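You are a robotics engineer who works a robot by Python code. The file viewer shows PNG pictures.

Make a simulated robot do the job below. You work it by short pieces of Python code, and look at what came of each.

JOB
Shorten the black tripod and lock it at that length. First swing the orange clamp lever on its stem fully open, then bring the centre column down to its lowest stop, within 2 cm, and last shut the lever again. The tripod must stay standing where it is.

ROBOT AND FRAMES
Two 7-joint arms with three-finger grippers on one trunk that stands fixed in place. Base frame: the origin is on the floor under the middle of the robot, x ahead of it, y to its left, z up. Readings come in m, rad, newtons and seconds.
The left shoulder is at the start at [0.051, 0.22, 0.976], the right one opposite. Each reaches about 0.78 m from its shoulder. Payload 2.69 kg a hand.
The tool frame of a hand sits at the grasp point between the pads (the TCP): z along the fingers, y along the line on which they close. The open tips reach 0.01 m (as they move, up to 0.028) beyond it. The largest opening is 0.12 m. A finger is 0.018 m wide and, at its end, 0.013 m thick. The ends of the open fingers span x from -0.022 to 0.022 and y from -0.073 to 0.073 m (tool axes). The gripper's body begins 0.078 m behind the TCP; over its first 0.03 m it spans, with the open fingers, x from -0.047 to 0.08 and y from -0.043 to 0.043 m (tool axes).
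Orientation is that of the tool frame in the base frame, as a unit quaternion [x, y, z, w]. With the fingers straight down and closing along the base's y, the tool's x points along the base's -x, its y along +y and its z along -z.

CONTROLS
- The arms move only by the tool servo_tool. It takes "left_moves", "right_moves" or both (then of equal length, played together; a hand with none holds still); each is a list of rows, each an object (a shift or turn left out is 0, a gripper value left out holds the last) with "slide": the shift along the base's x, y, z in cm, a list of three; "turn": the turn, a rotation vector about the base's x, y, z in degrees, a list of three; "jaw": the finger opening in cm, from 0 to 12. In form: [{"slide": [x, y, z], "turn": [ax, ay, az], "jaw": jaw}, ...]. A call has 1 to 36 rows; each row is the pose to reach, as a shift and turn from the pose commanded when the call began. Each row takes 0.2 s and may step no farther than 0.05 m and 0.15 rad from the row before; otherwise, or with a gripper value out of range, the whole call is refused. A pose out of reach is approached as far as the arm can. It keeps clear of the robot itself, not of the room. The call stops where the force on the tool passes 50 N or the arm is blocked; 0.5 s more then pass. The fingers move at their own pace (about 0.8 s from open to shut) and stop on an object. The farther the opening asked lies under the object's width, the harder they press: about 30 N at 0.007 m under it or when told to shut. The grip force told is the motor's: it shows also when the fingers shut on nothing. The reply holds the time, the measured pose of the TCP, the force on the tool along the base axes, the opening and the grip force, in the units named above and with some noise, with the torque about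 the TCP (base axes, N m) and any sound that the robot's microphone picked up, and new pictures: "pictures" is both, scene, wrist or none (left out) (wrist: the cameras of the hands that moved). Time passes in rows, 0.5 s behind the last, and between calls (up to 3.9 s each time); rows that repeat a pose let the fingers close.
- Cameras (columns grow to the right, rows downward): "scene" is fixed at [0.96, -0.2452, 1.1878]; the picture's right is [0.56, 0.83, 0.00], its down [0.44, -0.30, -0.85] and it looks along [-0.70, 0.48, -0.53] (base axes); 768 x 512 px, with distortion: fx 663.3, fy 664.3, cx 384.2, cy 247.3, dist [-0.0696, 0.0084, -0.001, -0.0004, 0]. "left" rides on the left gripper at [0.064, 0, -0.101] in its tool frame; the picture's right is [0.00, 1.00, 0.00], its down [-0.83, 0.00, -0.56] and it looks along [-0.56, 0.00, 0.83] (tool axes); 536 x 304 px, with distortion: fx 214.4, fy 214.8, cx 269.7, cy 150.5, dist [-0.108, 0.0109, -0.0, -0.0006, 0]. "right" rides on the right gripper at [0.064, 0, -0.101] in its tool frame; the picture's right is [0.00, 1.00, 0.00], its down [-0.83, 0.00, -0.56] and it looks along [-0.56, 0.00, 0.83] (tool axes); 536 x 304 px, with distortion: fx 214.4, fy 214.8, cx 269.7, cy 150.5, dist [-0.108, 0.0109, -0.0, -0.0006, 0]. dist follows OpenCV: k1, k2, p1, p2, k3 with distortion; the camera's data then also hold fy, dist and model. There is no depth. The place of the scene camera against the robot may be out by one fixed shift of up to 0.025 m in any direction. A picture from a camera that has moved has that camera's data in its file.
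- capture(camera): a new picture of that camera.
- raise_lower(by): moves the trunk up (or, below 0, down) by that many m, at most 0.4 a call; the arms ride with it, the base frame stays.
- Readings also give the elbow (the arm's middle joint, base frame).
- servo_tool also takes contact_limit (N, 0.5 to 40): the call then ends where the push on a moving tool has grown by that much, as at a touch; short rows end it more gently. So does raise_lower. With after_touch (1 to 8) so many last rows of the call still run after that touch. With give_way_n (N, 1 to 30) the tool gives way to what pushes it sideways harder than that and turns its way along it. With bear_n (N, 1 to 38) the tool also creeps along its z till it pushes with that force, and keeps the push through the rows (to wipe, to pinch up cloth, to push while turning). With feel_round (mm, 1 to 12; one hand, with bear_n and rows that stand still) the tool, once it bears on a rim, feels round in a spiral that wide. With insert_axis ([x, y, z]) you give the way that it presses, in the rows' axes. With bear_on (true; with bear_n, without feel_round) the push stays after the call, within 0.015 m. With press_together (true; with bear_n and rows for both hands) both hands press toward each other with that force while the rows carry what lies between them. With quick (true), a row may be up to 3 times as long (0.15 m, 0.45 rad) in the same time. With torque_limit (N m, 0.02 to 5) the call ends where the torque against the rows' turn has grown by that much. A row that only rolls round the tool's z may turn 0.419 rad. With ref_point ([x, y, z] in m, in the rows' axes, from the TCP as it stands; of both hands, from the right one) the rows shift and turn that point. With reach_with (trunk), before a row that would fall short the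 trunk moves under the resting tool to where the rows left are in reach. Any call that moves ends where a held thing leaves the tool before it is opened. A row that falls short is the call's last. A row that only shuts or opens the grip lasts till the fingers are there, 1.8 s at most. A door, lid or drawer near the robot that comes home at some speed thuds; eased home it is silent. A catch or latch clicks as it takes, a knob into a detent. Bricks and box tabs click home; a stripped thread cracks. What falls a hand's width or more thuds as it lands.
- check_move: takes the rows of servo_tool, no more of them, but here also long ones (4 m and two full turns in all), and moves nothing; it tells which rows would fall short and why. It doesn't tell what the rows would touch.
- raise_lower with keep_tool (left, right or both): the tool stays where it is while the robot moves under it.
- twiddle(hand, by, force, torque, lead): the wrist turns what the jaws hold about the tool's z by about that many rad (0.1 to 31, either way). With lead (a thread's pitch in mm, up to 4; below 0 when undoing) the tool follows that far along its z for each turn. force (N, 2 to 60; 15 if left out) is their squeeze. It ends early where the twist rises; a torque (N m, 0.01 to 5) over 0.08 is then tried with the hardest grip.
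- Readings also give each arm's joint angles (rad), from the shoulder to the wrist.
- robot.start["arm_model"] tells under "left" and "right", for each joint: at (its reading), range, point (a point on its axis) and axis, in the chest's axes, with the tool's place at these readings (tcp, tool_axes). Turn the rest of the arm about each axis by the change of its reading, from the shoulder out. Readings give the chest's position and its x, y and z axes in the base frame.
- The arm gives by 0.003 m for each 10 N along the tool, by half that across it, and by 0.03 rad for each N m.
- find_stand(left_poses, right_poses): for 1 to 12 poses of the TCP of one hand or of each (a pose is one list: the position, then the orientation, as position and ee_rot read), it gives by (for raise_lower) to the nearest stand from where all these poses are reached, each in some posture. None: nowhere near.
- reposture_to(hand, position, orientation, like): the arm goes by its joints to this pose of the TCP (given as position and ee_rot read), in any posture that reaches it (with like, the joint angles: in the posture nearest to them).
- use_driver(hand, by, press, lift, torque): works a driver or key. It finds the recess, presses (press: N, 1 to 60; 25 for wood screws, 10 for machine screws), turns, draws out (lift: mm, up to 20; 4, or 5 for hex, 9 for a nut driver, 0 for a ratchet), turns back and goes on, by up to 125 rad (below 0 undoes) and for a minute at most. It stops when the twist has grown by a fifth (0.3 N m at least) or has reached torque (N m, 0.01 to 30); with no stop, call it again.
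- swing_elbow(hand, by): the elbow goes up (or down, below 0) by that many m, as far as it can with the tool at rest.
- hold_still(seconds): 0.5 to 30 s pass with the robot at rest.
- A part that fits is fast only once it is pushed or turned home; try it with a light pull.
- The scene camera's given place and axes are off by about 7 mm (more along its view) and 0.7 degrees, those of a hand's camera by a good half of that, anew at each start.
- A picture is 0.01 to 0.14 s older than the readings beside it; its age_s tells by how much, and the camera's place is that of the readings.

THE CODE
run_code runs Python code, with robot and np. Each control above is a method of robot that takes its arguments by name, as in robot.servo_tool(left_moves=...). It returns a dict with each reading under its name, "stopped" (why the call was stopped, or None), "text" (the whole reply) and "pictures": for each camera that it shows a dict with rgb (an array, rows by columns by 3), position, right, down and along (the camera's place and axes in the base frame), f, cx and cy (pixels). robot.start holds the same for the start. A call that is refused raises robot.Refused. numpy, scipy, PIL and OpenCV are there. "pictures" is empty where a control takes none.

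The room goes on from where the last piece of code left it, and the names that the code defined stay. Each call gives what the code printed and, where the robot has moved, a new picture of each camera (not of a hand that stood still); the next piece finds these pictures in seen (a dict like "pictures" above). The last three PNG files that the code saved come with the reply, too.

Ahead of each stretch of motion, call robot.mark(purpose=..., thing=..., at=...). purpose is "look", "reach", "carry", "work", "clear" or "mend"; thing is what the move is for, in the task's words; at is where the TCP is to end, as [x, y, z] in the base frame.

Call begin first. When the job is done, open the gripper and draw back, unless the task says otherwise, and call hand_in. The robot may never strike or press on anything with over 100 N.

Request:
begin()

```text
The code runs in /workdir/runs/start0.
time_s: 0.0
left_position: [0.4576, 0.2859, 0.959]
left_ee_rot: [0.0, 1.0, 0.0, 0.0]
left_contact_force: [0.4, -0.2, 0.1]
left_torque: [0.02, 0.0, -0.03]
left_width: 0.1199
left_grip_force: 0.0
left_joint angles: [2.96, -0.365, -0.792, 1.438, 0.681, -1.457, -0.663]
left_elbow: [0.2332, 0.1349, 1.1874]
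right_position: [0.3973, -0.0849, 1.0214]
right_ee_rot: [-0.001, 1.0, -0.001, 0.002]
right_contact_force: [0.3, -0.8, 0.0]
right_torque: [0.01, -0.03, -0.02]
right_width: 0.1201
right_grip_force: 0.1
right_joint angles: [2.702, 0.389, 1.543, 1.449, 2.178, 1.857, -2.0]
right_elbow: [0.2707, -0.3043, 1.1486]
trunk travel left (down, up): [-0.347, 0.091]
chest position: [0.0321, -0.0011, 0.9839]
chest axes: [[0.8978, 0.0, -0.4404], [0.0, 1.0, 0.0], [0.4404, 0.0, 0.8978]]
at 0 s; pictures: scene, right, left
```

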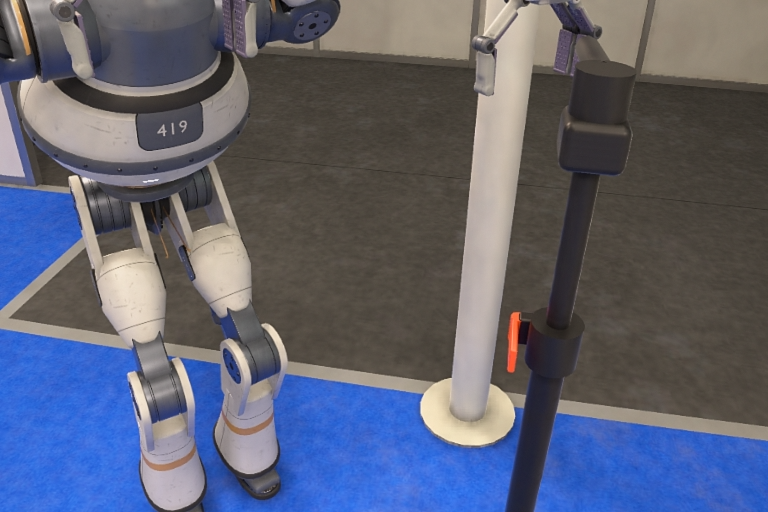

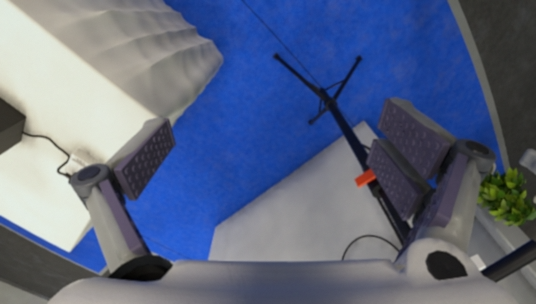

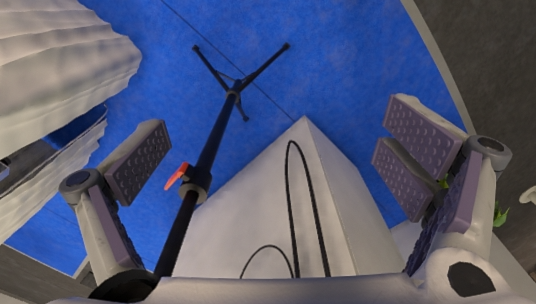

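```python
import numpy as np, cv2
from PIL import Image
S=robot.start
print(S.keys())
for k,v in S['pictures'].items():
    print(k,{a:(b if a!='rgb' else b.shape) for a,b in v.items()})
print(S['arm_model'])
def crop(p,box,sc,name):
    im=Image.fromarray(p['rgb']).crop(box); im=im.resize((im.width*sc,im.height*sc),Image.BICUBIC); im.save(name)
P=S['pictures']
crop(P['scene'],(470,270,630,410),6,'a.png')
crop(P['left'],(140,130,240,230),8,'b.png')
crop(P['right'],(320,130,420,230),8,'c.png')
```

```text
dict_keys(['stopped', 'text', 'time_s', 'left_position', 'left_ee_rot', 'left_contact_force', 'left_torque', 'left_width', 'left_grip_force', 'left_joint angles', 'left_elbow', 'right_position', 'right_ee_rot', 'right_contact_force', 'right_torque', 'right_width', 'right_grip_force', 'right_joint angles', 'right_elbow', 'trunk travel left (down, up)', 'chest position', 'chest axes', 'pictures', 'arm_model'])
scene {'position': array([ 0.96  , -0.2452,  1.1878]), 'right': array([0.5613, 0.8276, 0.    ]), 'down': array([ 0.4357, -0.2955, -0.8502]), 'along': array([-0.7036,  0.4772, -0.5265]), 'f': 663.3, 'cx': 384.2, 'cy': 247.3, 'fy': 664.3, 'dist': array([-0.0696,  0.0084, -0.001 , -0.0004,  0.    ]), 'model': 'radial', 'age_s': 0.096, 'rgb': (512, 768, 3)}
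right {'position': array([ 0.3332, -0.0848,  1.1235]), 'right': array([-0.0043,  1.    , -0.0015]), 'down': array([0.8301, 0.0044, 0.5577]), 'along': array([ 0.5577,  0.0012, -0.8301]), 'f': 214.4, 'cx': 269.7, 'cy': 150.5, 'fy': 214.8, 'dist': array([-0.108 ,  0.0109, -0.    , -0.0006,  0.    ]), 'model': 'radial', 'age_s': 0.11, 'rgb': (304, 536, 3)}
left {'position': array([0.3919, 0.2876, 1.0609]), 'right': array([0.0045, 1.    , 0.    ]), 'down': array([ 0.8312, -0.0037,  0.5559]), 'along': array([ 0.5559, -0.0025, -0.8312]), 'f': 214.4, 'cx': 269.7, 'cy': 150.5, 'fy': 214.8, 'dist': array([-0.108 ,  0.0109, -0.    , -0.0006,  0.    ]), 'model': 'radial', 'age_s': 0.08, 'rgb': (304, 536, 3)}
{'left': {'at': [2.96008, -0.36547, -0.79203, 1.43833, 0.68103, -1.4577, -0.6634], 'range': [[-1.15192, 2.96706], [-0.40143, 2.56563], [-2.56563, 2.56563], [0.03491, 2.51327], [-2.86234, 2.86234], [-2.00713, 2.00713], [-3.00197, 3.00197]], 'point': [[0.02, 0.1542, 0.0], [0.02, 0.2202, 0.0], [0.0347, 0.189, 0.0803], [0.09, 0.135, 0.271], [0.1567, 0.1751, 0.3173], [0.2942, 0.2869, 0.3618], [0.3185, 0.2869, 0.3124]], 'axis': [[0.0, -1.0, 0.0], [-0.9836, 0.0, 0.1806], [-0.1687, 0.3574, -0.9186], [-0.6548, 0.656, 0.3754], [-0.7526, -0.6118, -0.2436], [0.5527, -0.788, 0.2713], [-0.4405, 0.0, 0.8977]], 'slides': [False, False, False, False, False, False, False], 'tcp': [0.3913, 0.2869, 0.1639], 'tool_axes': [[-0.8977, 0.0, -0.4405], [0.0, 1.0, 0.0], [0.4405, 0.0, -0.8977]]}, 'right': {'at': [2.7016, 0.38868, 1.54252, 1.44932, 2.17747, 1.85773, -1.99997], 'range': [[-1.15192, 2.96706], [-0.40143, 2.56563], [-2.56563, 2.56563], [0.03491, 2.51327], [-2.86234, 2.86234], [-2.00713, 2.00713], [-3.00197, 3.00197]], 'point': [[0.02, -0.1542, 0.0], [0.02, -0.2202, 0.0], [0.0544, -0.2533, 0.0731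], [0.1401, -0.3044, 0.2532], [0.1706, -0.2432, 0.3125], [0.2132, -0.0838, 0.3911], [0.2375, -0.0838, 0.3417]], 'axis': [[0.0, -1.0, 0.0], [0.9048, 0.0, -0.4259], [0.3942, -0.379, 0.8372], [-0.8998, 0.0261, 0.4354], [0.2333, 0.8723, 0.4298], [-0.8159, 0.4161, -0.4015], [0.4414, -0.0004, -0.8973]], 'slides': [False, False, False, False, False, False, False], 'tcp': [0.3105, -0.0839, 0.1933], 'tool_axes': [[-0.8973, -0.0001, -0.4414], [0.0001, 1.0, -0.0004], [0.4414, -0.0004, -0.8973]]}}
at 0 s; pictures: a.png, b.png, c.png
```

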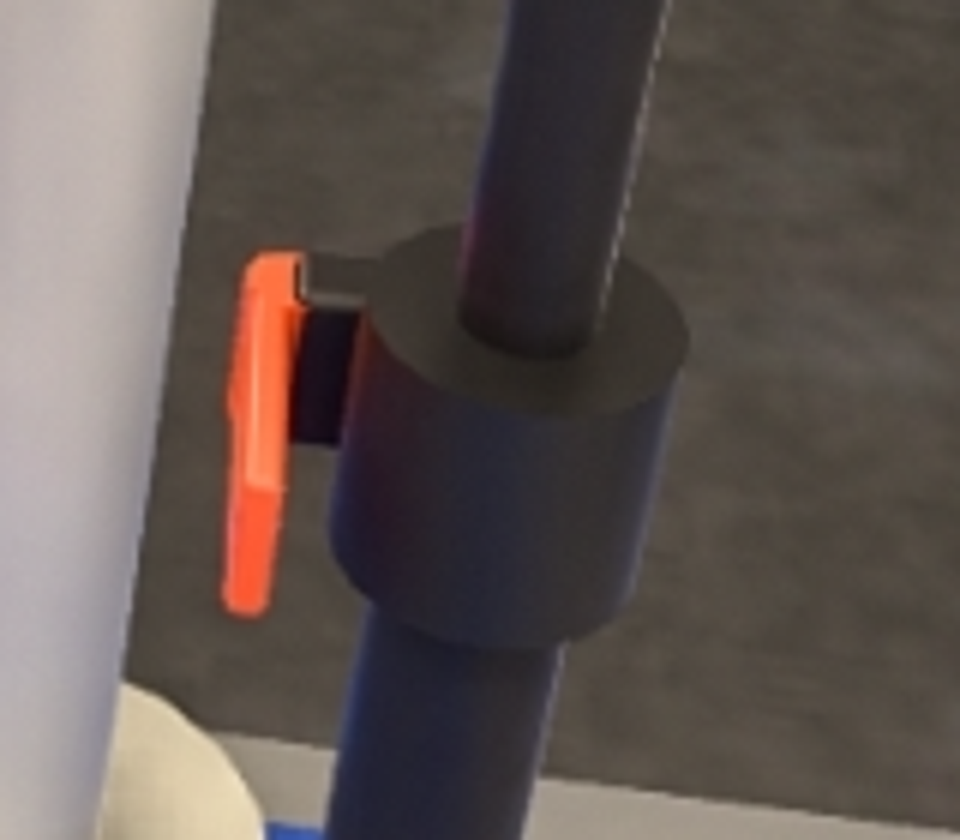

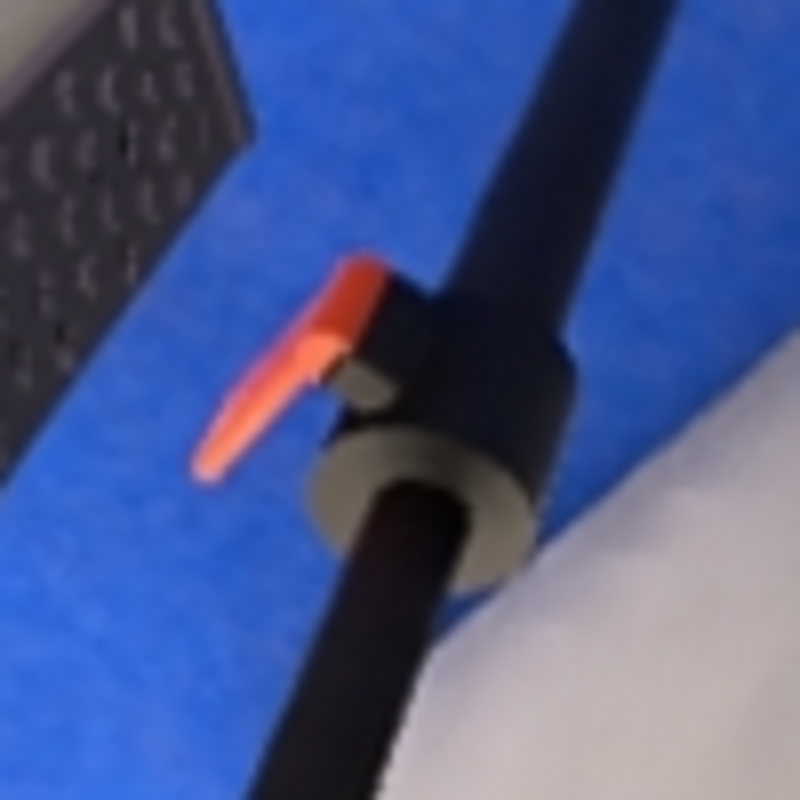

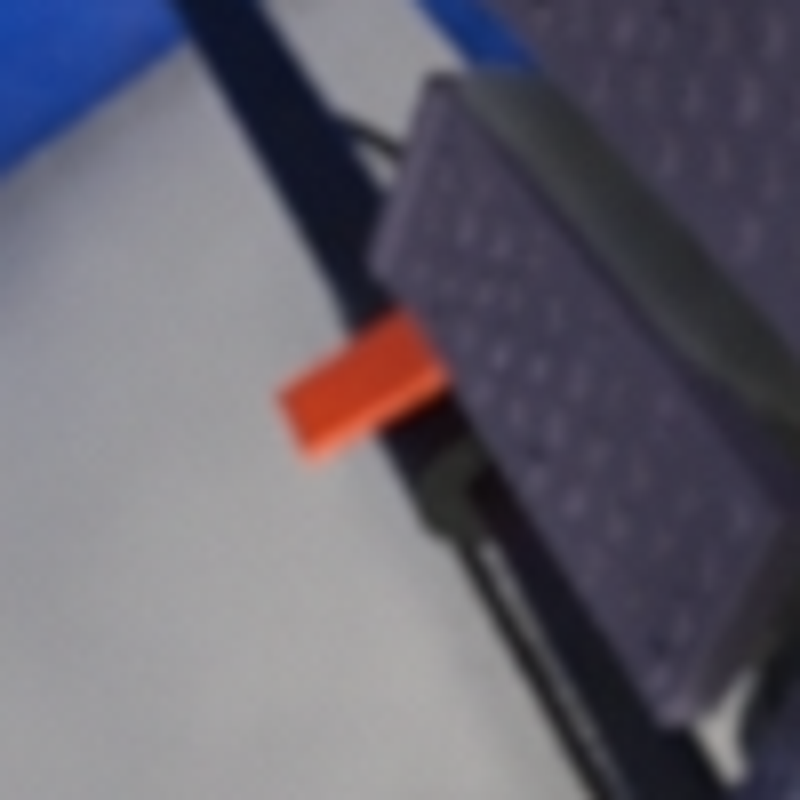

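```python
def ray(p,uv):
    K=np.array([[p['f'],0,p['cx']],[0,p['fy'],p['cy']],[0,0,1]])
    n=cv2.undistortPointsIter(np.array([[uv]],float),K,np.array(p['dist']),None,None,(3,100,1e-9))[0,0]
    d=n[0]*np.array(p['right'])+n[1]*np.array(p['down'])+np.array(p['along'])
    return np.array(p['position']),d/np.linalg.norm(d)
def tri(*obs):
    A=np.zeros((3,3));b=np.zeros(3);R=[ray(p,uv) for p,uv in obs]
    for o,d in R:
        M=np.eye(3)-np.outer(d,d);A+=M;b+=M@o
    x=np.linalg.solve(A,b)
    return x.round(4),[round(float(np.linalg.norm(np.cross(x-o,d))),4) for o,d in R]
def proj(p,X):
    X=np.atleast_2d(X)-np.array(p['position'])
    c=np.stack([X@p['right'],X@p['down'],X@p['along']],1)
    K=np.array([[p['f'],0,p['cx']],[0,p['fy'],p['cy']],[0,0,1]])
    return cv2.projectPoints(c,np.zeros(3),np.zeros(3),K,np.array(p['dist']))[0][:,0]
def atz(p,uv,z):
    o,d=ray(p,uv);return (o+d*(z-o[2])/d[2]).round(4)
sc=lambda u,v:(470+u/6-.5,270+v/6-.5)
lf=lambda u,v:(140+u/8-.5,130+v/8-.5)
rt=lambda u,v:(320+u/8-.5,130+v/8-.5)
print('collar top',tri((P['scene'],sc(528,320)),(P['left'],lf(422,508))))
print('tip top',tri((P['scene'],sc(262,482)),(P['left'],lf(205,470)),(P['right'],rt(312,460))))
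print('tip top LR',tri((P['left'],lf(205,470)),(P['right'],rt(312,460))))
print('tip bot',tri((P['scene'],sc(245,612)),(P['right'],rt(277,398))))
print('hinge top',tri((P['scene'],sc(275,262)),(P['left'],lf(325,348))))
print('hinge bot',tri((P['scene'],sc(255,405)),(P['left'],lf(365,268))))
for nm,l,r in [('f1',(195,47),(276,56)),('f2',(287,46),(359,58)),('f3',(247,120),(310,122)),('hub',(236,88),(326,97))]:
    print(nm,tri((P['left'],l),(P['right'],r)))
crop(P['scene'],(440,0,680,200),4,'a.png')
crop(P['left'],(0,0,536,304),3,'b.png')
crop(P['right'],(0,0,536,304),3,'c.png')
```

```text
collar top (array([0.6494, 0.1573, 0.8061]), [0.002, 0.002])
tip top (array([0.6466, 0.1058, 0.7965]), [0.0015, 0.001, 0.001])
tip top LR (array([0.6458, 0.1051, 0.7967]), [0.0005, 0.0005])
tip bot (array([0.6475, 0.1057, 0.7702]), [0.0014, 0.0014])
hinge top (array([0.6106, 0.1429, 0.7993]), [0.0011, 0.0011])
hinge bot (array([0.6116, 0.1417, 0.7712]), [0.001, 0.001])
f1 (array([ 0.5218, -0.0546,  0.0149]), [0.0005, 0.0005])
f2 (array([ 0.5253,  0.3668, -0.0024]), [0.0014, 0.0014])
f3 (array([ 0.9103,  0.1581, -0.0333]), [0.0061, 0.0061])
hub (array([0.6464, 0.1562, 0.2457]), [0.0001, 0.0001])
at 0 s; pictures: a.png, b.png, c.png
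```

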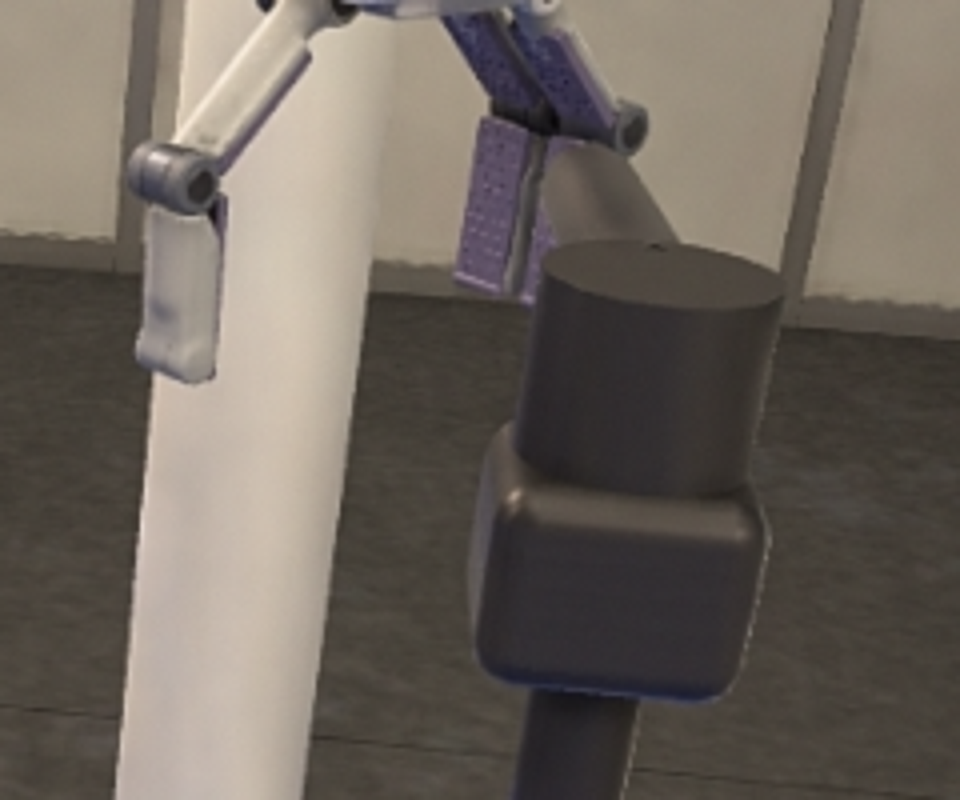

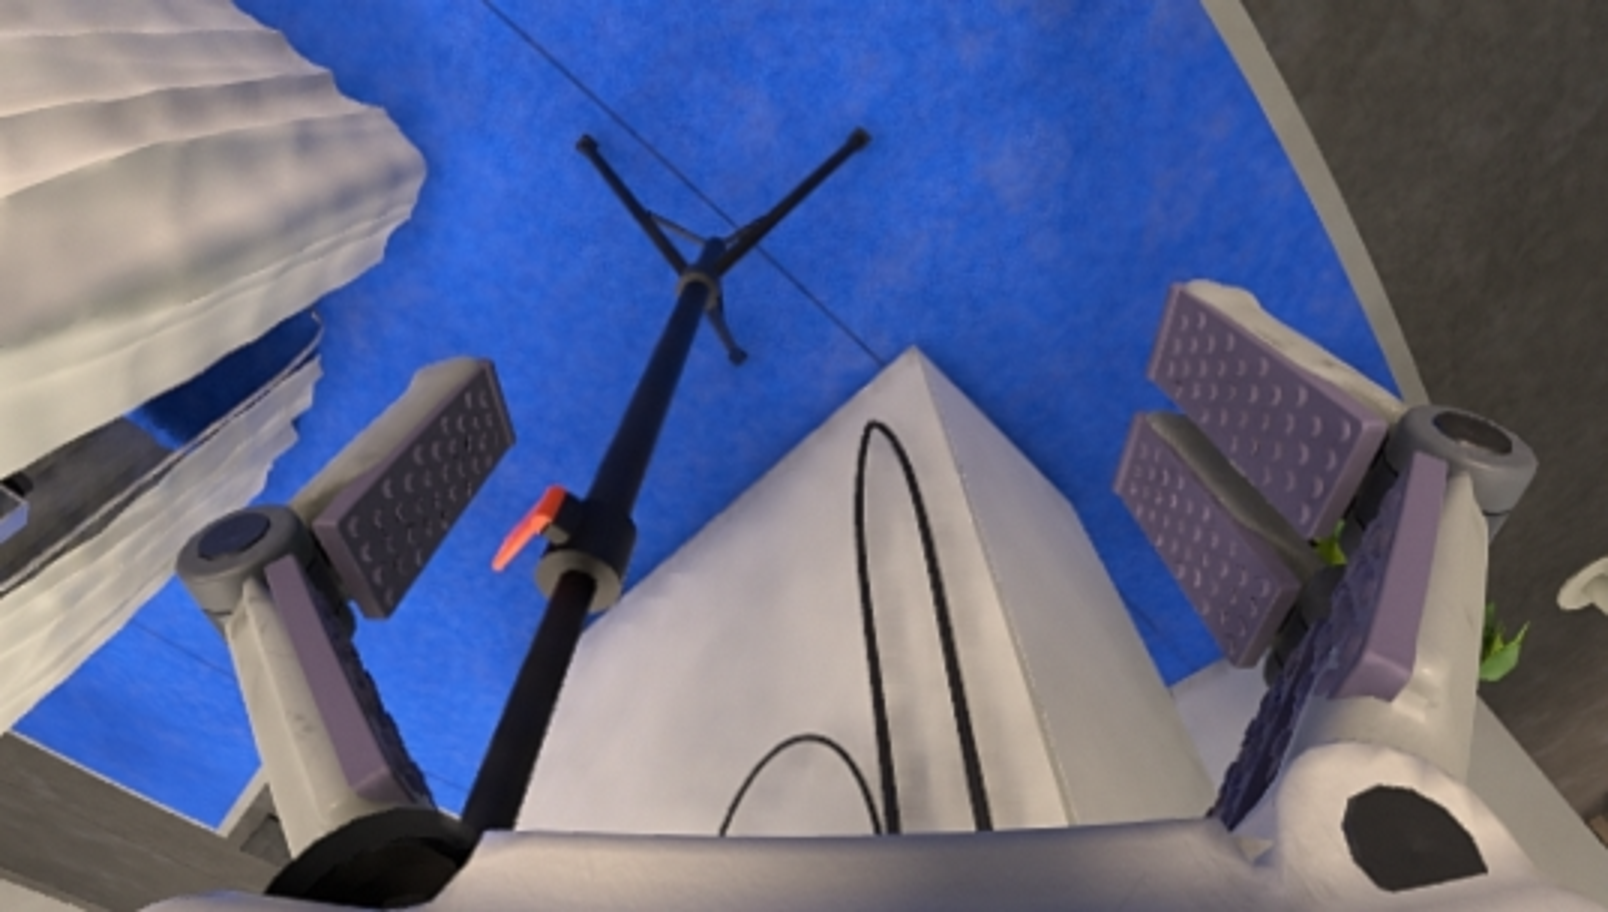

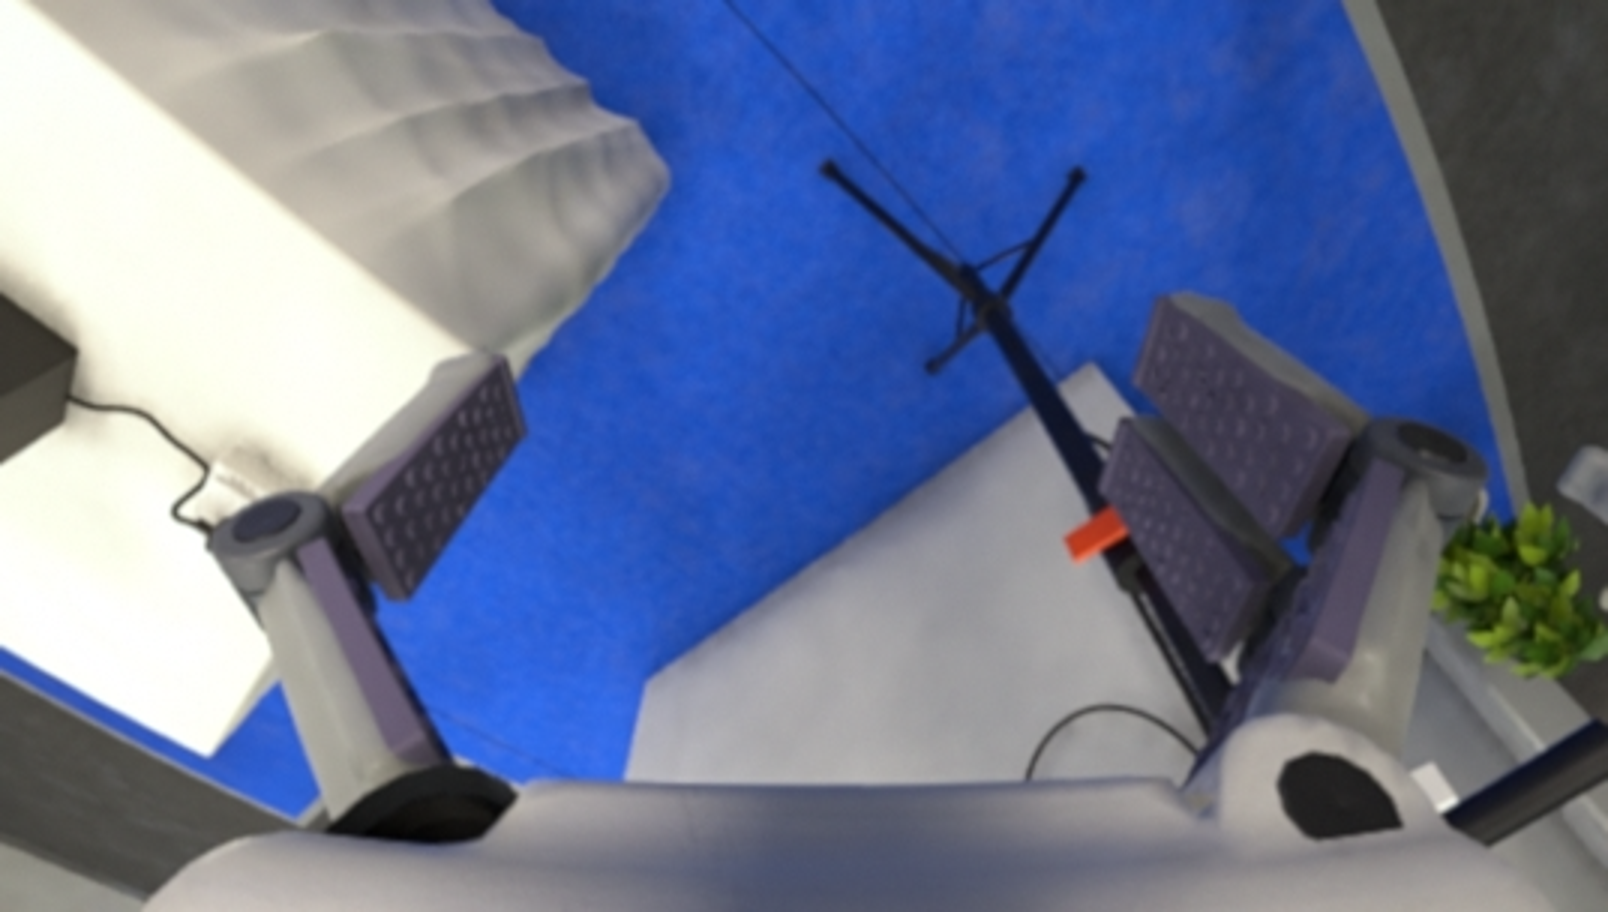

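```python
AX=np.array([0.6485,0.157])
def onaxis(p,uv,ax=None):
    ax=AX if ax is None else ax
    o,d=ray(p,uv);t=((ax-o[:2])@d[:2])/(d[:2]@d[:2]);x=o+t*d
    dd=d[:2]/np.linalg.norm(d[:2]); e=x[:2]-ax
    return round(x[2],4), round(float(e[0]*dd[1]-e[1]*dd[0]),4)
h=lambda u,v:(440+u/4-.5,v/4-.5)
for nm,uv in [('top c',h(662,274)),('top l',h(541,264)),('top r',h(784,286)),('cyl bot l',h(515,450)),('cyl bot r',h(748,480)),('box l',h(470,570)),('box r',h(770,540)),('col l',h(528,700)),('col r',h(638,710)),
  ('col l2',sc(460,305)),('col r2',sc(603,325)),('collar l',sc(366,295)),('collar r',sc(690,340)),('collar bl',sc(328,530)),('collar br',sc(638,580)),('stem l',sc(340,760)),('stem r',sc(535,790))]:
    print(nm,onaxis(P['scene'],uv))
def avg(cam,n=8):
    ps=[robot.capture(camera=cam)['pictures'][cam] for i in range(n)]
    p=dict(ps[-1]);p['rgb']=np.mean([q['rgb'].astype(float) for q in ps],0).round().astype(np.uint8);return p
A0={c:avg(c) for c in ['scene','left','right']}
def crop(p,box,sc,name,g=1.0):
    a=(255*(p['rgb']/255.)**g).astype(np.uint8)
    im=Image.fromarray(a).crop(box); im=im.resize((im.width*sc,im.height*sc),Image.BICUBIC); im.save(name)
crop(A0['scene'],(520,0,680,200),5,'a.png',.6)
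crop(A0['left'],(150,150,220,210),14,'b.png',.55)
crop(A0['right'],(400,200,536,304),7,'c.png',.6)
for z in [1.02,1.04,1.06,1.08]:
    print(z,atz(P['right'],(490,274),z),atz(P['right'],(535,247),z),atz(P['scene'],(587,42),z))
```

```text
top c (np.float64(1.0452), 0.0057)
top l (np.float64(1.0449), -0.0163)
top r (np.float64(1.0457), 0.0275)
cyl bot l (np.float64(1.0085), -0.0162)
cyl bot r (np.float64(1.0083), 0.0277)
box l (np.float64(0.983), -0.0214)
box r (np.float64(0.9972), 0.0337)
col l (np.float64(0.9564), -0.0064)
col r (np.float64(0.9577), 0.0153)
col l2 (np.float64(0.8071), -0.0077)
col r2 (np.float64(0.8086), 0.014)
collar l (np.float64(0.8063), -0.0221)
collar r (np.float64(0.8096), 0.027)
collar bl (np.float64(0.7581), -0.0225)
collar br (np.float64(0.761), 0.0267)
stem l (np.float64(0.7086), -0.0148)
stem r (np.float64(0.7113), 0.0175)
1.02 [0.5982 0.2088 1.02  ] [0.5421 0.239  1.02  ] [0.531  0.2869 1.02  ]
1.04 [0.547  0.1521 1.04  ] [0.5018 0.1764 1.04  ] [0.5821 0.2234 1.04  ]
1.06 [0.4958 0.0953 1.06  ] [0.4614 0.1139 1.06  ] [0.6333 0.16   1.06  ]
1.08 [0.4446 0.0386 1.08  ] [0.421  0.0513 1.08  ] [0.6844 0.0966 1.08  ]
at 0 s; pictures: a.png, b.png, c.png
```

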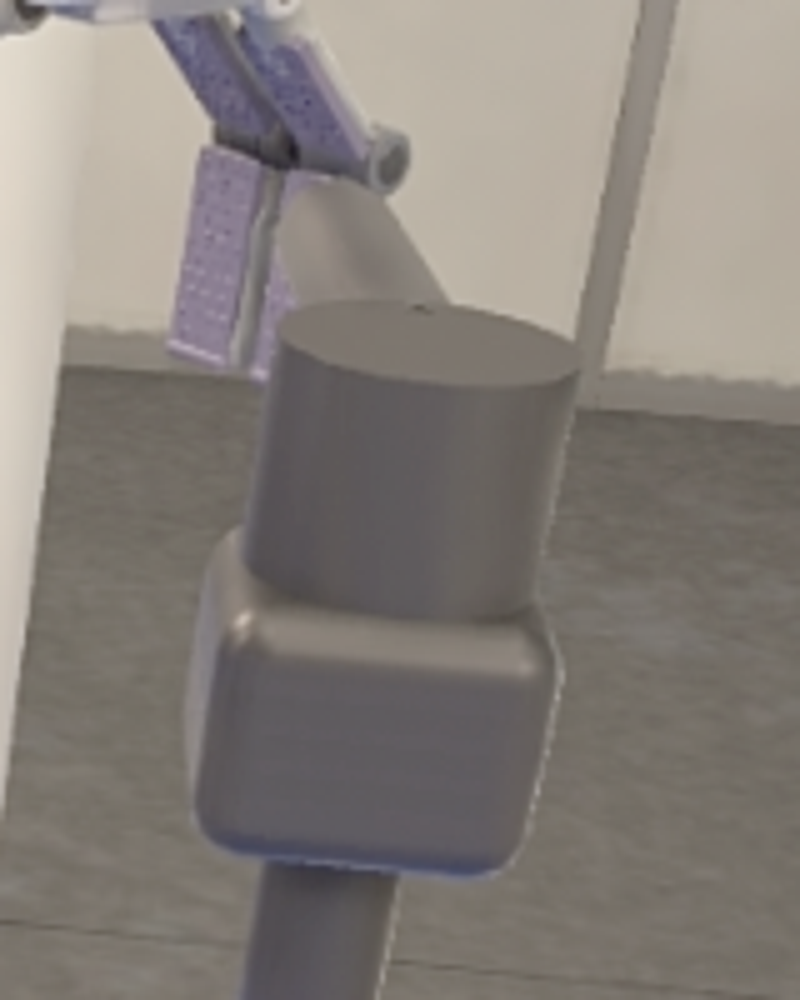

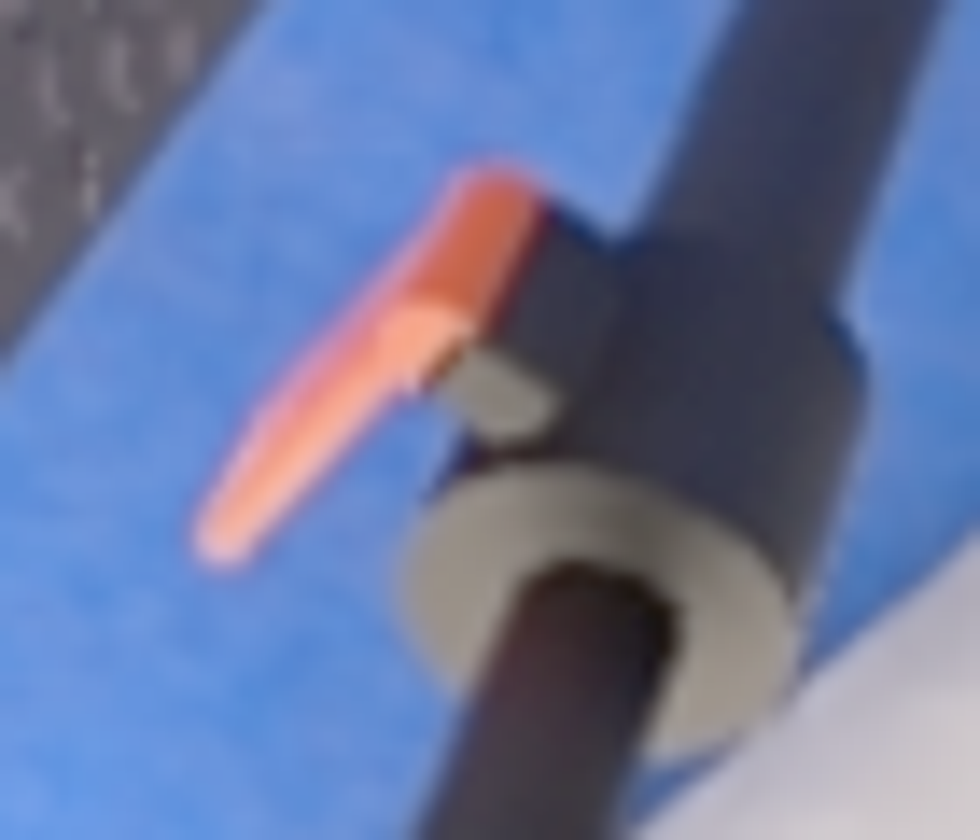

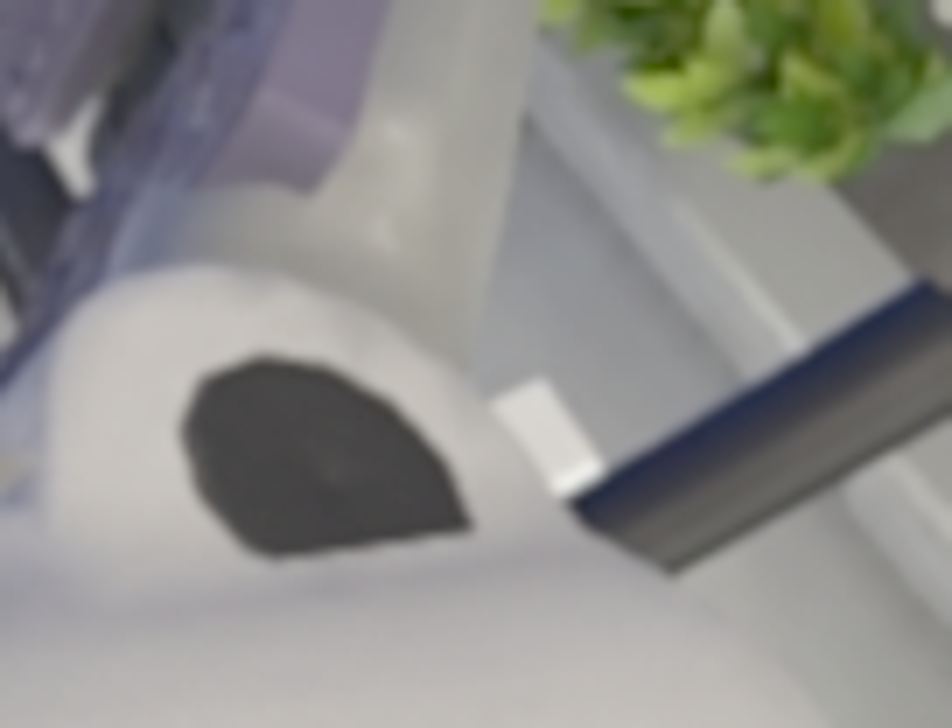

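```python
from scipy.spatial.transform import Rotation as Rot, Slerp
def ori(yaw,pitch=0,roll=0):
    # fingers along yaw, pitch>0 = fingers down; roll 0: camera below, closing horizontal
    R0=np.array([[0,0,1],[0,1,0],[-1,0,0.]])
    return Rot.from_euler('z',yaw,degrees=True)*Rot.from_euler('y',pitch,degrees=True)*Rot.from_matrix(R0)*Rot.from_euler('z',roll,degrees=True)
def pose(p,R): return list(map(float,p))+list(map(float,R.as_quat()))
G=np.array([0.638,0.114,0.785])
for roll in [0,90,-90]:
  for yaw in [60,75,90,105,120,134]:
    R=ori(yaw,0,roll);p=G-0.018*R.apply([0,0,1])
    r=robot.find_stand(right_poses=[pose(p,R)])
    print(roll,yaw,r['text'][:200].replace('\n',' | '))
for pitch in [-25,0,50]:
    r=robot.find_stand(left_poses=[pose([.6485,.157,.985 if pitch<10 else 1.025],ori(-46,pitch)),pose([.6485,.157,.835],ori(-46,pitch))]);print(pitch,r['text'])
```

```text
0 60 by: -0.2
0 75 by: -0.3
0 90 by: None
0 105 by: None
0 120 by: None
0 134 by: None
90 60 by: -0.2
90 75 by: -0.3
90 90 by: None
90 105 by: None
90 120 by: None
90 134 by: None
-90 60 by: -0.2
-90 75 by: -0.3
-90 90 by: None
-90 105 by: None
-90 120 by: None
-90 134 by: None
-25 by: -0.2
0 by: -0.1
50 by: None
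at 0 s; pictures: scene
```

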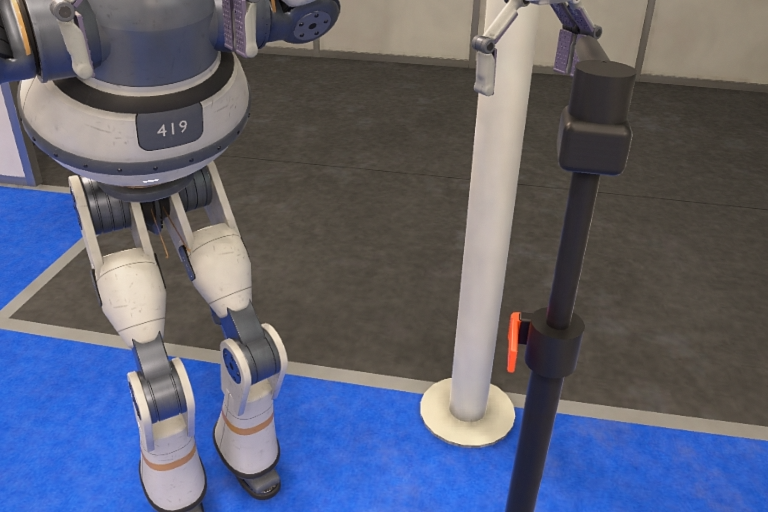

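```python
av=np.array([np.cos(np.radians(-46)),np.sin(np.radians(-46)),0]); nv=np.array([av[1],-av[0],0]); zv=np.array([0,0,1.])
O=np.array([*AX,0])
W=lambda a,n,z:O+a*av+n*nv+z*zv
Lc=lambda X:np.round(np.stack([(X-O)@av,(X-O)@nv,(X-O)@zv],-1),4)
def onplane(p,uv,n0=0,nn=None):
    nn=nv if nn is None else nn
    o,d=ray(p,uv);t=(n0-(o-O)@nn)/(d@nn);return o+t*d
c7=lambda u,v:(400+u/7-.5,200+v/7-.5)
for uv in [(570,497),(675,573),(922,280),(950,415),(780,365),(830,485)]:
    print('handle',Lc(onplane(A0['right'],c7(*uv))))
print('cloth corner',tri((P['right'],(222,58)),(P['left'],(141,54))))
for z in [.7,.75,.8]: print(z,atz(P['right'],(165,140),z),atz(P['right'],(5,3),z),atz(P['right'],(70,250),z))
print('pole',atz(P['scene'],(467,410),0))
def cur(r,h): return np.array(r[h+'_position']),Rot.from_quat(r[h+'_ee_rot'])
def mkrows(p0,R0,poses,jaws=None):
    rows=[]
    for i,(p,R) in enumerate(poses):
        d={'slide':[float(x) for x in (np.array(p)-p0)*100],'turn':[float(x) for x in (R*R0.inv()).as_rotvec(degrees=True)]}
        if jaws is not None and jaws[i] is not None: d['jaw']=float(jaws[i])
        rows.append(d)
    return rows
pl,Rl=cur(S,'left');pr,Rr=cur(S,'right')
RL=ori(-46,-15);fl=RL.apply([0,0,1]);GL=W(0,0,.977)
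r=robot.check_move(left_moves=mkrows(pl,Rl,[([.48,.29,.9],ori(-25,45)),(GL-.13*fl-[0,0,.01],RL),(GL,RL),(GL-[0,0,.15],RL)]));print(r['text'])
for yaw,pit in [(50,45),(55,45),(60,40),(50,50),(44,55),(60,45)]:
    RR=ori(yaw,pit);fr=RR.apply([0,0,1]);yr=RR.apply([0,1,0])
    T=W(.028,.035,.81)+.035*yr-0.005*fr
    r=robot.check_move(right_moves=mkrows(pr,Rr,[(T-.08*fr,RR),(T,RR),(W(-.03,.09,.81),ori(35,pit))]));print(yaw,pit,r['text'])
```

```text
handle [-0.065  -0.      1.0113]
handle [-0.0731  0.      1.0308]
handle [-0.1405 -0.      1.0048]
handle [-0.1279 -0.      1.0265]
handle [-0.1109 -0.      1.0066]
handle [-0.1043 -0.      1.0284]
cloth corner (array([ 0.534 , -0.3203,  0.0191]), [0.004, 0.004])
0.7 [ 0.5892 -0.3319  0.7   ] [ 0.2739 -0.602   0.7   ] [ 1.1342 -0.9356  0.7   ]
0.75 [ 0.5589 -0.3028  0.75  ] [ 0.2809 -0.5409  0.75  ] [ 1.0396 -0.8351  0.75  ]
0.8 [ 0.5287 -0.2736  0.8   ] [ 0.2879 -0.4798  0.8   ] [ 0.945  -0.7347  0.8   ]
pole [0.1116 0.5751 0.    ]
left hand would fall short: row 1, 2 (row 1: joint 1, 2 at its end (1 is at the shoulder); short by 0.053 m and 0.768 rad; another posture of the arm reaches the last pose; with reach_with the robot looks for a place from which the rows are in reach)
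50 45 every row is in reach
55 45 right hand would fall short: row 2 (row 2: joint 7 at its end (1 is at the shoulder); short by 0.058 m and 0.0 rad; another posture of the arm reaches the last pose; with reach_with the robot looks for a place from which the rows are in reach)
60 40 right hand would fall short: row 1, 2 (row 1: joint 7 at its end (1 is at the shoulder); short by 0.018 m and 0.087 rad; another posture of the arm reaches the last pose; with reach_with the robot looks for a place from which the rows are in reach)
50 50 right hand would fall short: row 2 (row 2: joint 7 at its end (1 is at the shoulder); short by 0.014 m and 0.0 rad; another posture of the arm reaches the last pose; with reach_with the robot looks for a place from which the rows are in reach)
44 55 every row is in reach
60 45 right hand would fall short: row 1, 2 (row 1: joint 7 at its end (1 is at the shoulder); short by 0.023 m and 0.105 rad; another posture of the arm reaches the last pose; with reach_with the robot looks for a place from which the rows are in reach)
at 0 s; pictures: scene
```

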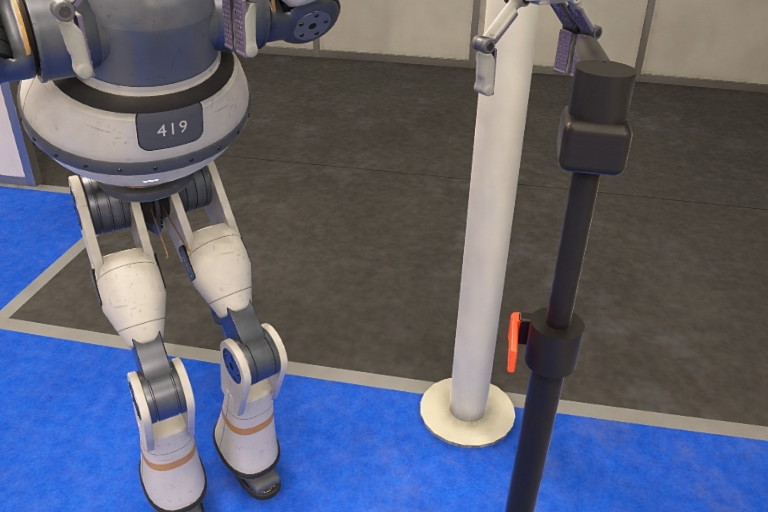

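```python
from scipy.optimize import least_squares
AM=S['arm_model']
CH=[np.array(S['chest position']),np.array(S['chest axes']).T]
def fk(h,q,ch=None):
    ch=CH if ch is None else ch
    m=AM[h];R=np.eye(3);t=np.zeros(3);pts=[];axs=[]
    for i in range(7):
        p=R@np.array(m['point'][i])+t;a=R@np.array(m['axis'][i]);a/=np.linalg.norm(a);pts.append(p);axs.append(a)
        Ri=cv2.Rodrigues(a*(q[i]-m['at'][i]))[0]
        R=Ri@R;t=Ri@(t-p)+p
    tcp=R@np.array(m['tcp'])+t;Rt=R@np.array(m['tool_axes']).T
    return ch[0]+ch[1]@tcp,ch[1]@Rt,np.array(pts)@ch[1].T+ch[0],np.array(axs)@ch[1].T
for h_ in ['left','right']:
    p,R,pts,_=fk(h_,S[h_+'_joint angles']);print(p.round(4),Rot.from_matrix(R).as_quat().round(3),pts[[1,3,5]].round(3))
def ik(h,p,R,q0,w=0.003,ch=None):
    rg=np.array(AM[h]['range']);q0=np.clip(q0,rg[:,0]+1e-3,rg[:,1]-1e-3);Rm=R.as_matrix()
    def f(q):
        pp,RR,_,_=fk(h,q,ch);return np.r_[pp-p,0.2*cv2.Rodrigues(RR@Rm.T)[0][:,0],w*(q-q0)]
    s=least_squares(f,q0,bounds=(rg[:,0],rg[:,1]),max_nfev=60);return s.x,np.linalg.norm(s.fun[:6])
def sols(h,p,R,n=30):
    rg=np.array(AM[h]['range']);rng=np.random.default_rng(0);out=[]
    for i in range(n):
        q,e=ik(h,p,R,rng.uniform(rg[:,0],rg[:,1]),w=0.001)
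        if e<.001: out.append(q)
    out.sort(key=lambda q:(q[5]>0,q[0]))
    for q in out: print(q.round(2),fk(h,q)[2][3].round(2))
print('left');sols('left',GL,RL)
RR=ori(50,45);fr=RR.apply([0,0,1]);yr=RR.apply([0,1,0]);T=W(.028,.035,.81)+.035*yr-0.005*fr
print('right');sols('right',T,RR)
```

```text
[0.4558 0.286  0.9587] [-0.  1.  0.  0.] [[0.05  0.219 0.975]
 [0.232 0.134 1.188]
 [0.456 0.286 1.179]]
[ 0.396  -0.0848  1.021 ] [-0.     1.     0.001  0.001] [[ 0.05  -0.221  0.975]
 [ 0.269 -0.306  1.15 ]
 [ 0.396 -0.085  1.241]]
left
[-1.15  2.27 -1.7   1.41  1.03 -0.5  -2.58] [0.26 0.42 0.96]
[ 1.34  0.64  2.57  1.41 -0.83 -0.43 -1.26] [0.25 0.38 0.84]
[ 1.36  0.67  2.51  1.41 -0.74 -0.4  -1.32] [0.25 0.39 0.85]
[ 1.51  0.78  2.22  1.41 -0.15 -0.33 -1.75] [0.25 0.41 0.88]
[ 1.68  0.85  1.93  1.41  0.41 -0.35 -2.18] [0.25 0.42 0.91]
[ 1.72  0.86  1.86  1.41  0.53 -0.36 -2.27] [0.25 0.42 0.92]
[ 1.8   0.87  1.73  1.41  0.71 -0.4  -2.39] [0.26 0.42 0.93]
[ 1.9   0.87  1.58  1.41  0.89 -0.45 -2.51] [0.26 0.42 0.95]
[ 2.31  0.77  0.9   1.41  1.44 -0.74 -2.73] [0.27 0.41 1.02]
[-1.15  2.27 -1.7   1.41 -2.11  0.5   0.56] [0.26 0.42 0.96]
[-1.02  2.29 -1.91  1.41 -1.94  0.58  0.48] [0.26 0.42 0.99]
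[1.48 0.76 2.28 1.41 2.86 0.34 1.49] [0.25 0.4  0.87]
[ 1.58 -0.4  -2.09  1.41  0.74  1.58  1.82] [0.31 0.13 0.87]
[ 2.12  0.85  1.23  1.41 -1.94  0.58  0.48] [0.26 0.42 0.99]
[ 2.45 -0.21 -0.62  1.41 -0.48  1.71  0.92] [0.32 0.18 1.07]
[ 2.49  0.62  0.53  1.41 -1.46  0.96  0.41] [0.28 0.38 1.06]
[ 2.52  0.56  0.43  1.41 -1.39  1.03  0.42] [0.28 0.36 1.07]
right
[ 2.08  0.    1.44  0.99 -1.57 -0.71  0.17] [ 0.34 -0.19  0.99]
[ 2.15 -0.01  1.3   0.99 -1.43 -0.63  0.16] [ 0.34 -0.19  1.  ]
[ 2.16 -0.01  1.28  0.99 -1.4  -0.62  0.15] [ 0.34 -0.19  1.01]
[ 2.22 -0.03  1.17  0.99 -1.28 -0.56  0.13] [ 0.34 -0.19  1.02]
[ 2.25 -0.05  1.1   0.99 -1.19 -0.53  0.11] [ 0.34 -0.18  1.03]
[ 2.36 -0.12  0.86  0.99 -0.79 -0.41 -0.07] [ 0.33 -0.17  1.05]
[ 2.46 -0.24  0.57  0.99 -0.09 -0.34 -0.49] [ 0.31 -0.14  1.07]
[ 2.52 -0.34  0.36  0.99  0.48 -0.36 -0.86] [ 0.3  -0.11  1.08]
[ 1.57 -0.24  2.57  0.99  0.6   1.26  2.97] [ 0.31 -0.14  0.87]
[ 1.57 -0.24  2.57  0.99  0.6   1.26  2.97] [ 0.31 -0.14  0.87]
[ 1.57 -0.24  2.57  0.99  0.6   1.26  2.97] [ 0.31 -0.14  0.87]
[ 1.57 -0.24  2.57  0.99  0.6   1.26  2.97] [ 0.31 -0.14  0.87]
[ 1.93  0.    1.73  1.    1.3   0.87 -3.  ] [ 0.34 -0.19  0.95]
[ 1.93  0.    1.73  1.    1.31  0.87 -3.  ] [ 0.34 -0.19  0.95]
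[ 1.94  0.    1.72  0.99  1.31  0.87 -3.  ] [ 0.34 -0.19  0.95]
[ 1.94  0.    1.72  0.99  1.32  0.87 -3.  ] [ 0.34 -0.19  0.95]
[ 2.07  0.01  1.47  0.99  1.54  0.73 -2.97] [ 0.34 -0.19  0.98]
[ 2.2  -0.03  1.2   1.    1.83  0.58 -3.  ] [ 0.34 -0.19  1.02]
[ 2.38 -0.14  0.79  0.99  2.49  0.38  3.  ] [ 0.32 -0.16  1.06]
[ 2.4  -0.16  0.76  1.    2.57  0.37  2.96] [ 0.32 -0.16  1.06]
[ 2.43 -0.2   0.67  0.99  2.8   0.35  2.82] [ 0.32 -0.15  1.07]
[ 2.44 -0.21  0.64  0.99  2.86  0.34  2.77] [ 0.32 -0.14  1.07]
at 0 s; pictures: none, as the robot has not moved
```

```python
from scipy.interpolate import CubicSpline
def path(wps,n=None,ease=True,vmax=.04,wmax=.13):
    ps=np.array([w[0] for w in wps],float);Rs=Rot.concatenate([w[1] for w in wps])
    d=[max(np.linalg.norm(ps[i+1]-ps[i])/vmax,(Rs[i+1]*Rs[i].inv()).magnitude()/wmax,1e-3) for i in range(len(ps)-1)]
    s=np.r_[0,np.cumsum(d)]
    if n is None: n=int(np.ceil(s[-1]*(1.2 if ease else 1)))+1
    u=np.arange(1,n+1)/n
    if ease:
        v=np.minimum(1,np.minimum(np.arange(1,n+1),np.arange(n,0,-1))/2.5);u=np.cumsum(v)/v.sum()
    t=np.clip(u*s[-1],0,s[-1]);cs=CubicSpline(s,ps,bc_type='natural');sl=Slerp(s,Rs)
    return [(cs(x),sl(x)) for x in t]
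PRE=GL-.10*fl-[0,0,.005]
print(PRE)
for nm,wps in [('direct',[(pl,Rl),(PRE,RL)]),
  ('a',[(pl,Rl),([.48,.26,.91],ori(-20,40)),(PRE,RL)]),
  ('b',[(pl,Rl),([.48,.24,.92],ori(0,35)),(PRE,RL)]),
  ('c',[(pl,Rl),([.48,.24,.92],ori(15,35)),([.53,.22,.93],ori(-10,0)),(PRE,RL)]),
  ('d',[(pl,Rl),([.48,.21,.92],ori(15,45)),([.53,.20,.93],ori(0,0)),(PRE,RL)])]:
    ps=path(wps);r=robot.check_move(left_moves=mkrows(pl,Rl,ps));print(nm,len(ps),r['text'])
q0=np.array(S['left_joint angles'])
for like in ([1.5,.8,2.2,1.4,-.15,-.33,-1.75],[2.1,.8,1.2,1.4,1.2,-.6,-2.6]):
    q1,e=ik('left',PRE,RL,np.array(like));print(q1.round(2),e)
    for u in np.linspace(0,1,9):
        p,R,pts,_=fk('left',q0+(q1-q0)*u);print(p.round(3),R[:,2].round(2),pts[5].round(2),pts[3].round(2))
```

```text
[0.58140115 0.22648289 0.9461181 ]
direct 20 left hand would fall short: row 3, 4, 5, 6, 7, 8 (row 3: joint 1, 2 at its end (1 is at the shoulder); short by 0.004 m and 0.052 rad; another posture of the arm reaches the last pose; with reach_with the robot looks for a place from which the rows are in reach)
a 20 left hand would fall short: row 2, 3, 4, 5, 6, 7, 8, 9, 10, 11, 12, 13, 14, 15, 16 (row 2: joint 1, 2 at its end (1 is at the shoulder); short by 0.005 m and 0.052 rad; another posture of the arm reaches the last pose; with reach_with the robot looks for a place from which the rows are in reach)
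b 21 left hand would fall short: row 2, 3, 4, 5, 6, 7, 8, 9, 10, 11, 12, 13, 14, 15, 16, 17, 18, 19, 20, 21 (row 2: joint 1, 2 at its end (1 is at the shoulder); short by 0.007 m and 0.087 rad; another posture of the arm reaches the last pose; with reach_with the robot looks for a place from which the rows are in reach)
c 24 left hand would fall short: row 2, 3, 4, 5, 6, 7, 8, 9, 10, 11, 12, 13, 14, 15, 16, 17, 18, 19, 20, 21, 22, 23, 24 (row 2: joint 1, 2 at its end (1 is at the shoulder); short by 0.006 m and 0.087 rad; another posture of the arm reaches the last pose; with reach_with the robot looks for a place from which the rows are in reach)
d 25 left hand would fall short: row 2, 3, 4, 5, 6, 7, 8, 9, 10, 11, 12, 13, 14, 15, 16, 17, 18, 19, 20, 21, 22, 23, 24, 25 (row 2: joint 1, 2 at its end (1 is at the shoulder); short by 0.011 m and 0.087 rad; another posture of the arm reaches the last pose; with reach_with the robot looks for a place from which the rows are in reach)
[ 1.19  1.03  2.44  1.64 -0.02 -0.42 -1.86] 5.641830877865463e-05
[0.456 0.286 0.959] [ 0.  0. -1.] [0.46 0.29 1.18] [0.23 0.13 1.19]
[0.436 0.212 0.803] [-0.3  -0.23 -0.93] [0.5  0.26 1.01] [0.29 0.17 1.14]
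[0.38  0.111 0.712] [-0.5  -0.45 -0.74] [0.49 0.21 0.88] [0.32 0.21 1.09]
[0.335 0.009 0.697] [-0.56 -0.66 -0.5 ] [0.46 0.15 0.81] [0.34 0.25 1.03]
[ 0.334 -0.064  0.737] [-0.48 -0.84 -0.25] [0.44 0.12 0.79] [0.33 0.29 0.97]
[ 0.384 -0.081  0.799] [-0.27 -0.96 -0.02] [0.44 0.13 0.8 ] [0.31 0.34 0.92]
[ 0.466 -0.031  0.856] [ 0.05 -0.99  0.14] [0.46 0.19 0.83] [0.28 0.38 0.88]
[0.542 0.081 0.9  ] [ 0.39 -0.89  0.22] [0.46 0.28 0.85] [0.23 0.42 0.86]
[0.581 0.226 0.946] [ 0.67 -0.69  0.26] [0.43 0.38 0.89] [0.18 0.46 0.87]
[ 2.12  1.14  1.15  1.64  1.09 -0.68 -2.65] 2.325865535070306e-05
[0.456 0.286 0.959] [ 0.  0. -1.] [0.46 0.29 1.18] [0.23 0.13 1.19]
[0.466 0.247 0.868] [-0.08 -0.28 -0.96] [0.48 0.31 1.08] [0.26 0.18 1.17]
[0.464 0.193 0.807] [-0.12 -0.54 -0.83] [0.49 0.31 0.99] [0.29 0.23 1.15]
[0.465 0.138 0.781] [-0.09 -0.75 -0.65] [0.49 0.3  0.92] [0.3  0.28 1.12]
[0.475 0.096 0.786] [-0.   -0.9  -0.43] [0.48 0.29 0.88] [0.3  0.32 1.08]
[0.498 0.079 0.814] [ 0.14 -0.97 -0.21] [0.47 0.29 0.86] [0.29 0.37 1.05]
[0.53  0.096 0.855] [ 0.32 -0.95 -0.01] [0.46 0.3  0.86] [0.27 0.41 1.02]
[0.562 0.147 0.901] [ 0.51 -0.85  0.14] [0.45 0.33 0.87] [0.24 0.44 1.  ]
[0.581 0.226 0.946] [ 0.67 -0.69  0.26] [0.43 0.38 0.89] [0.2  0.47 0.98]
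at 0 s; pictures: scene
```

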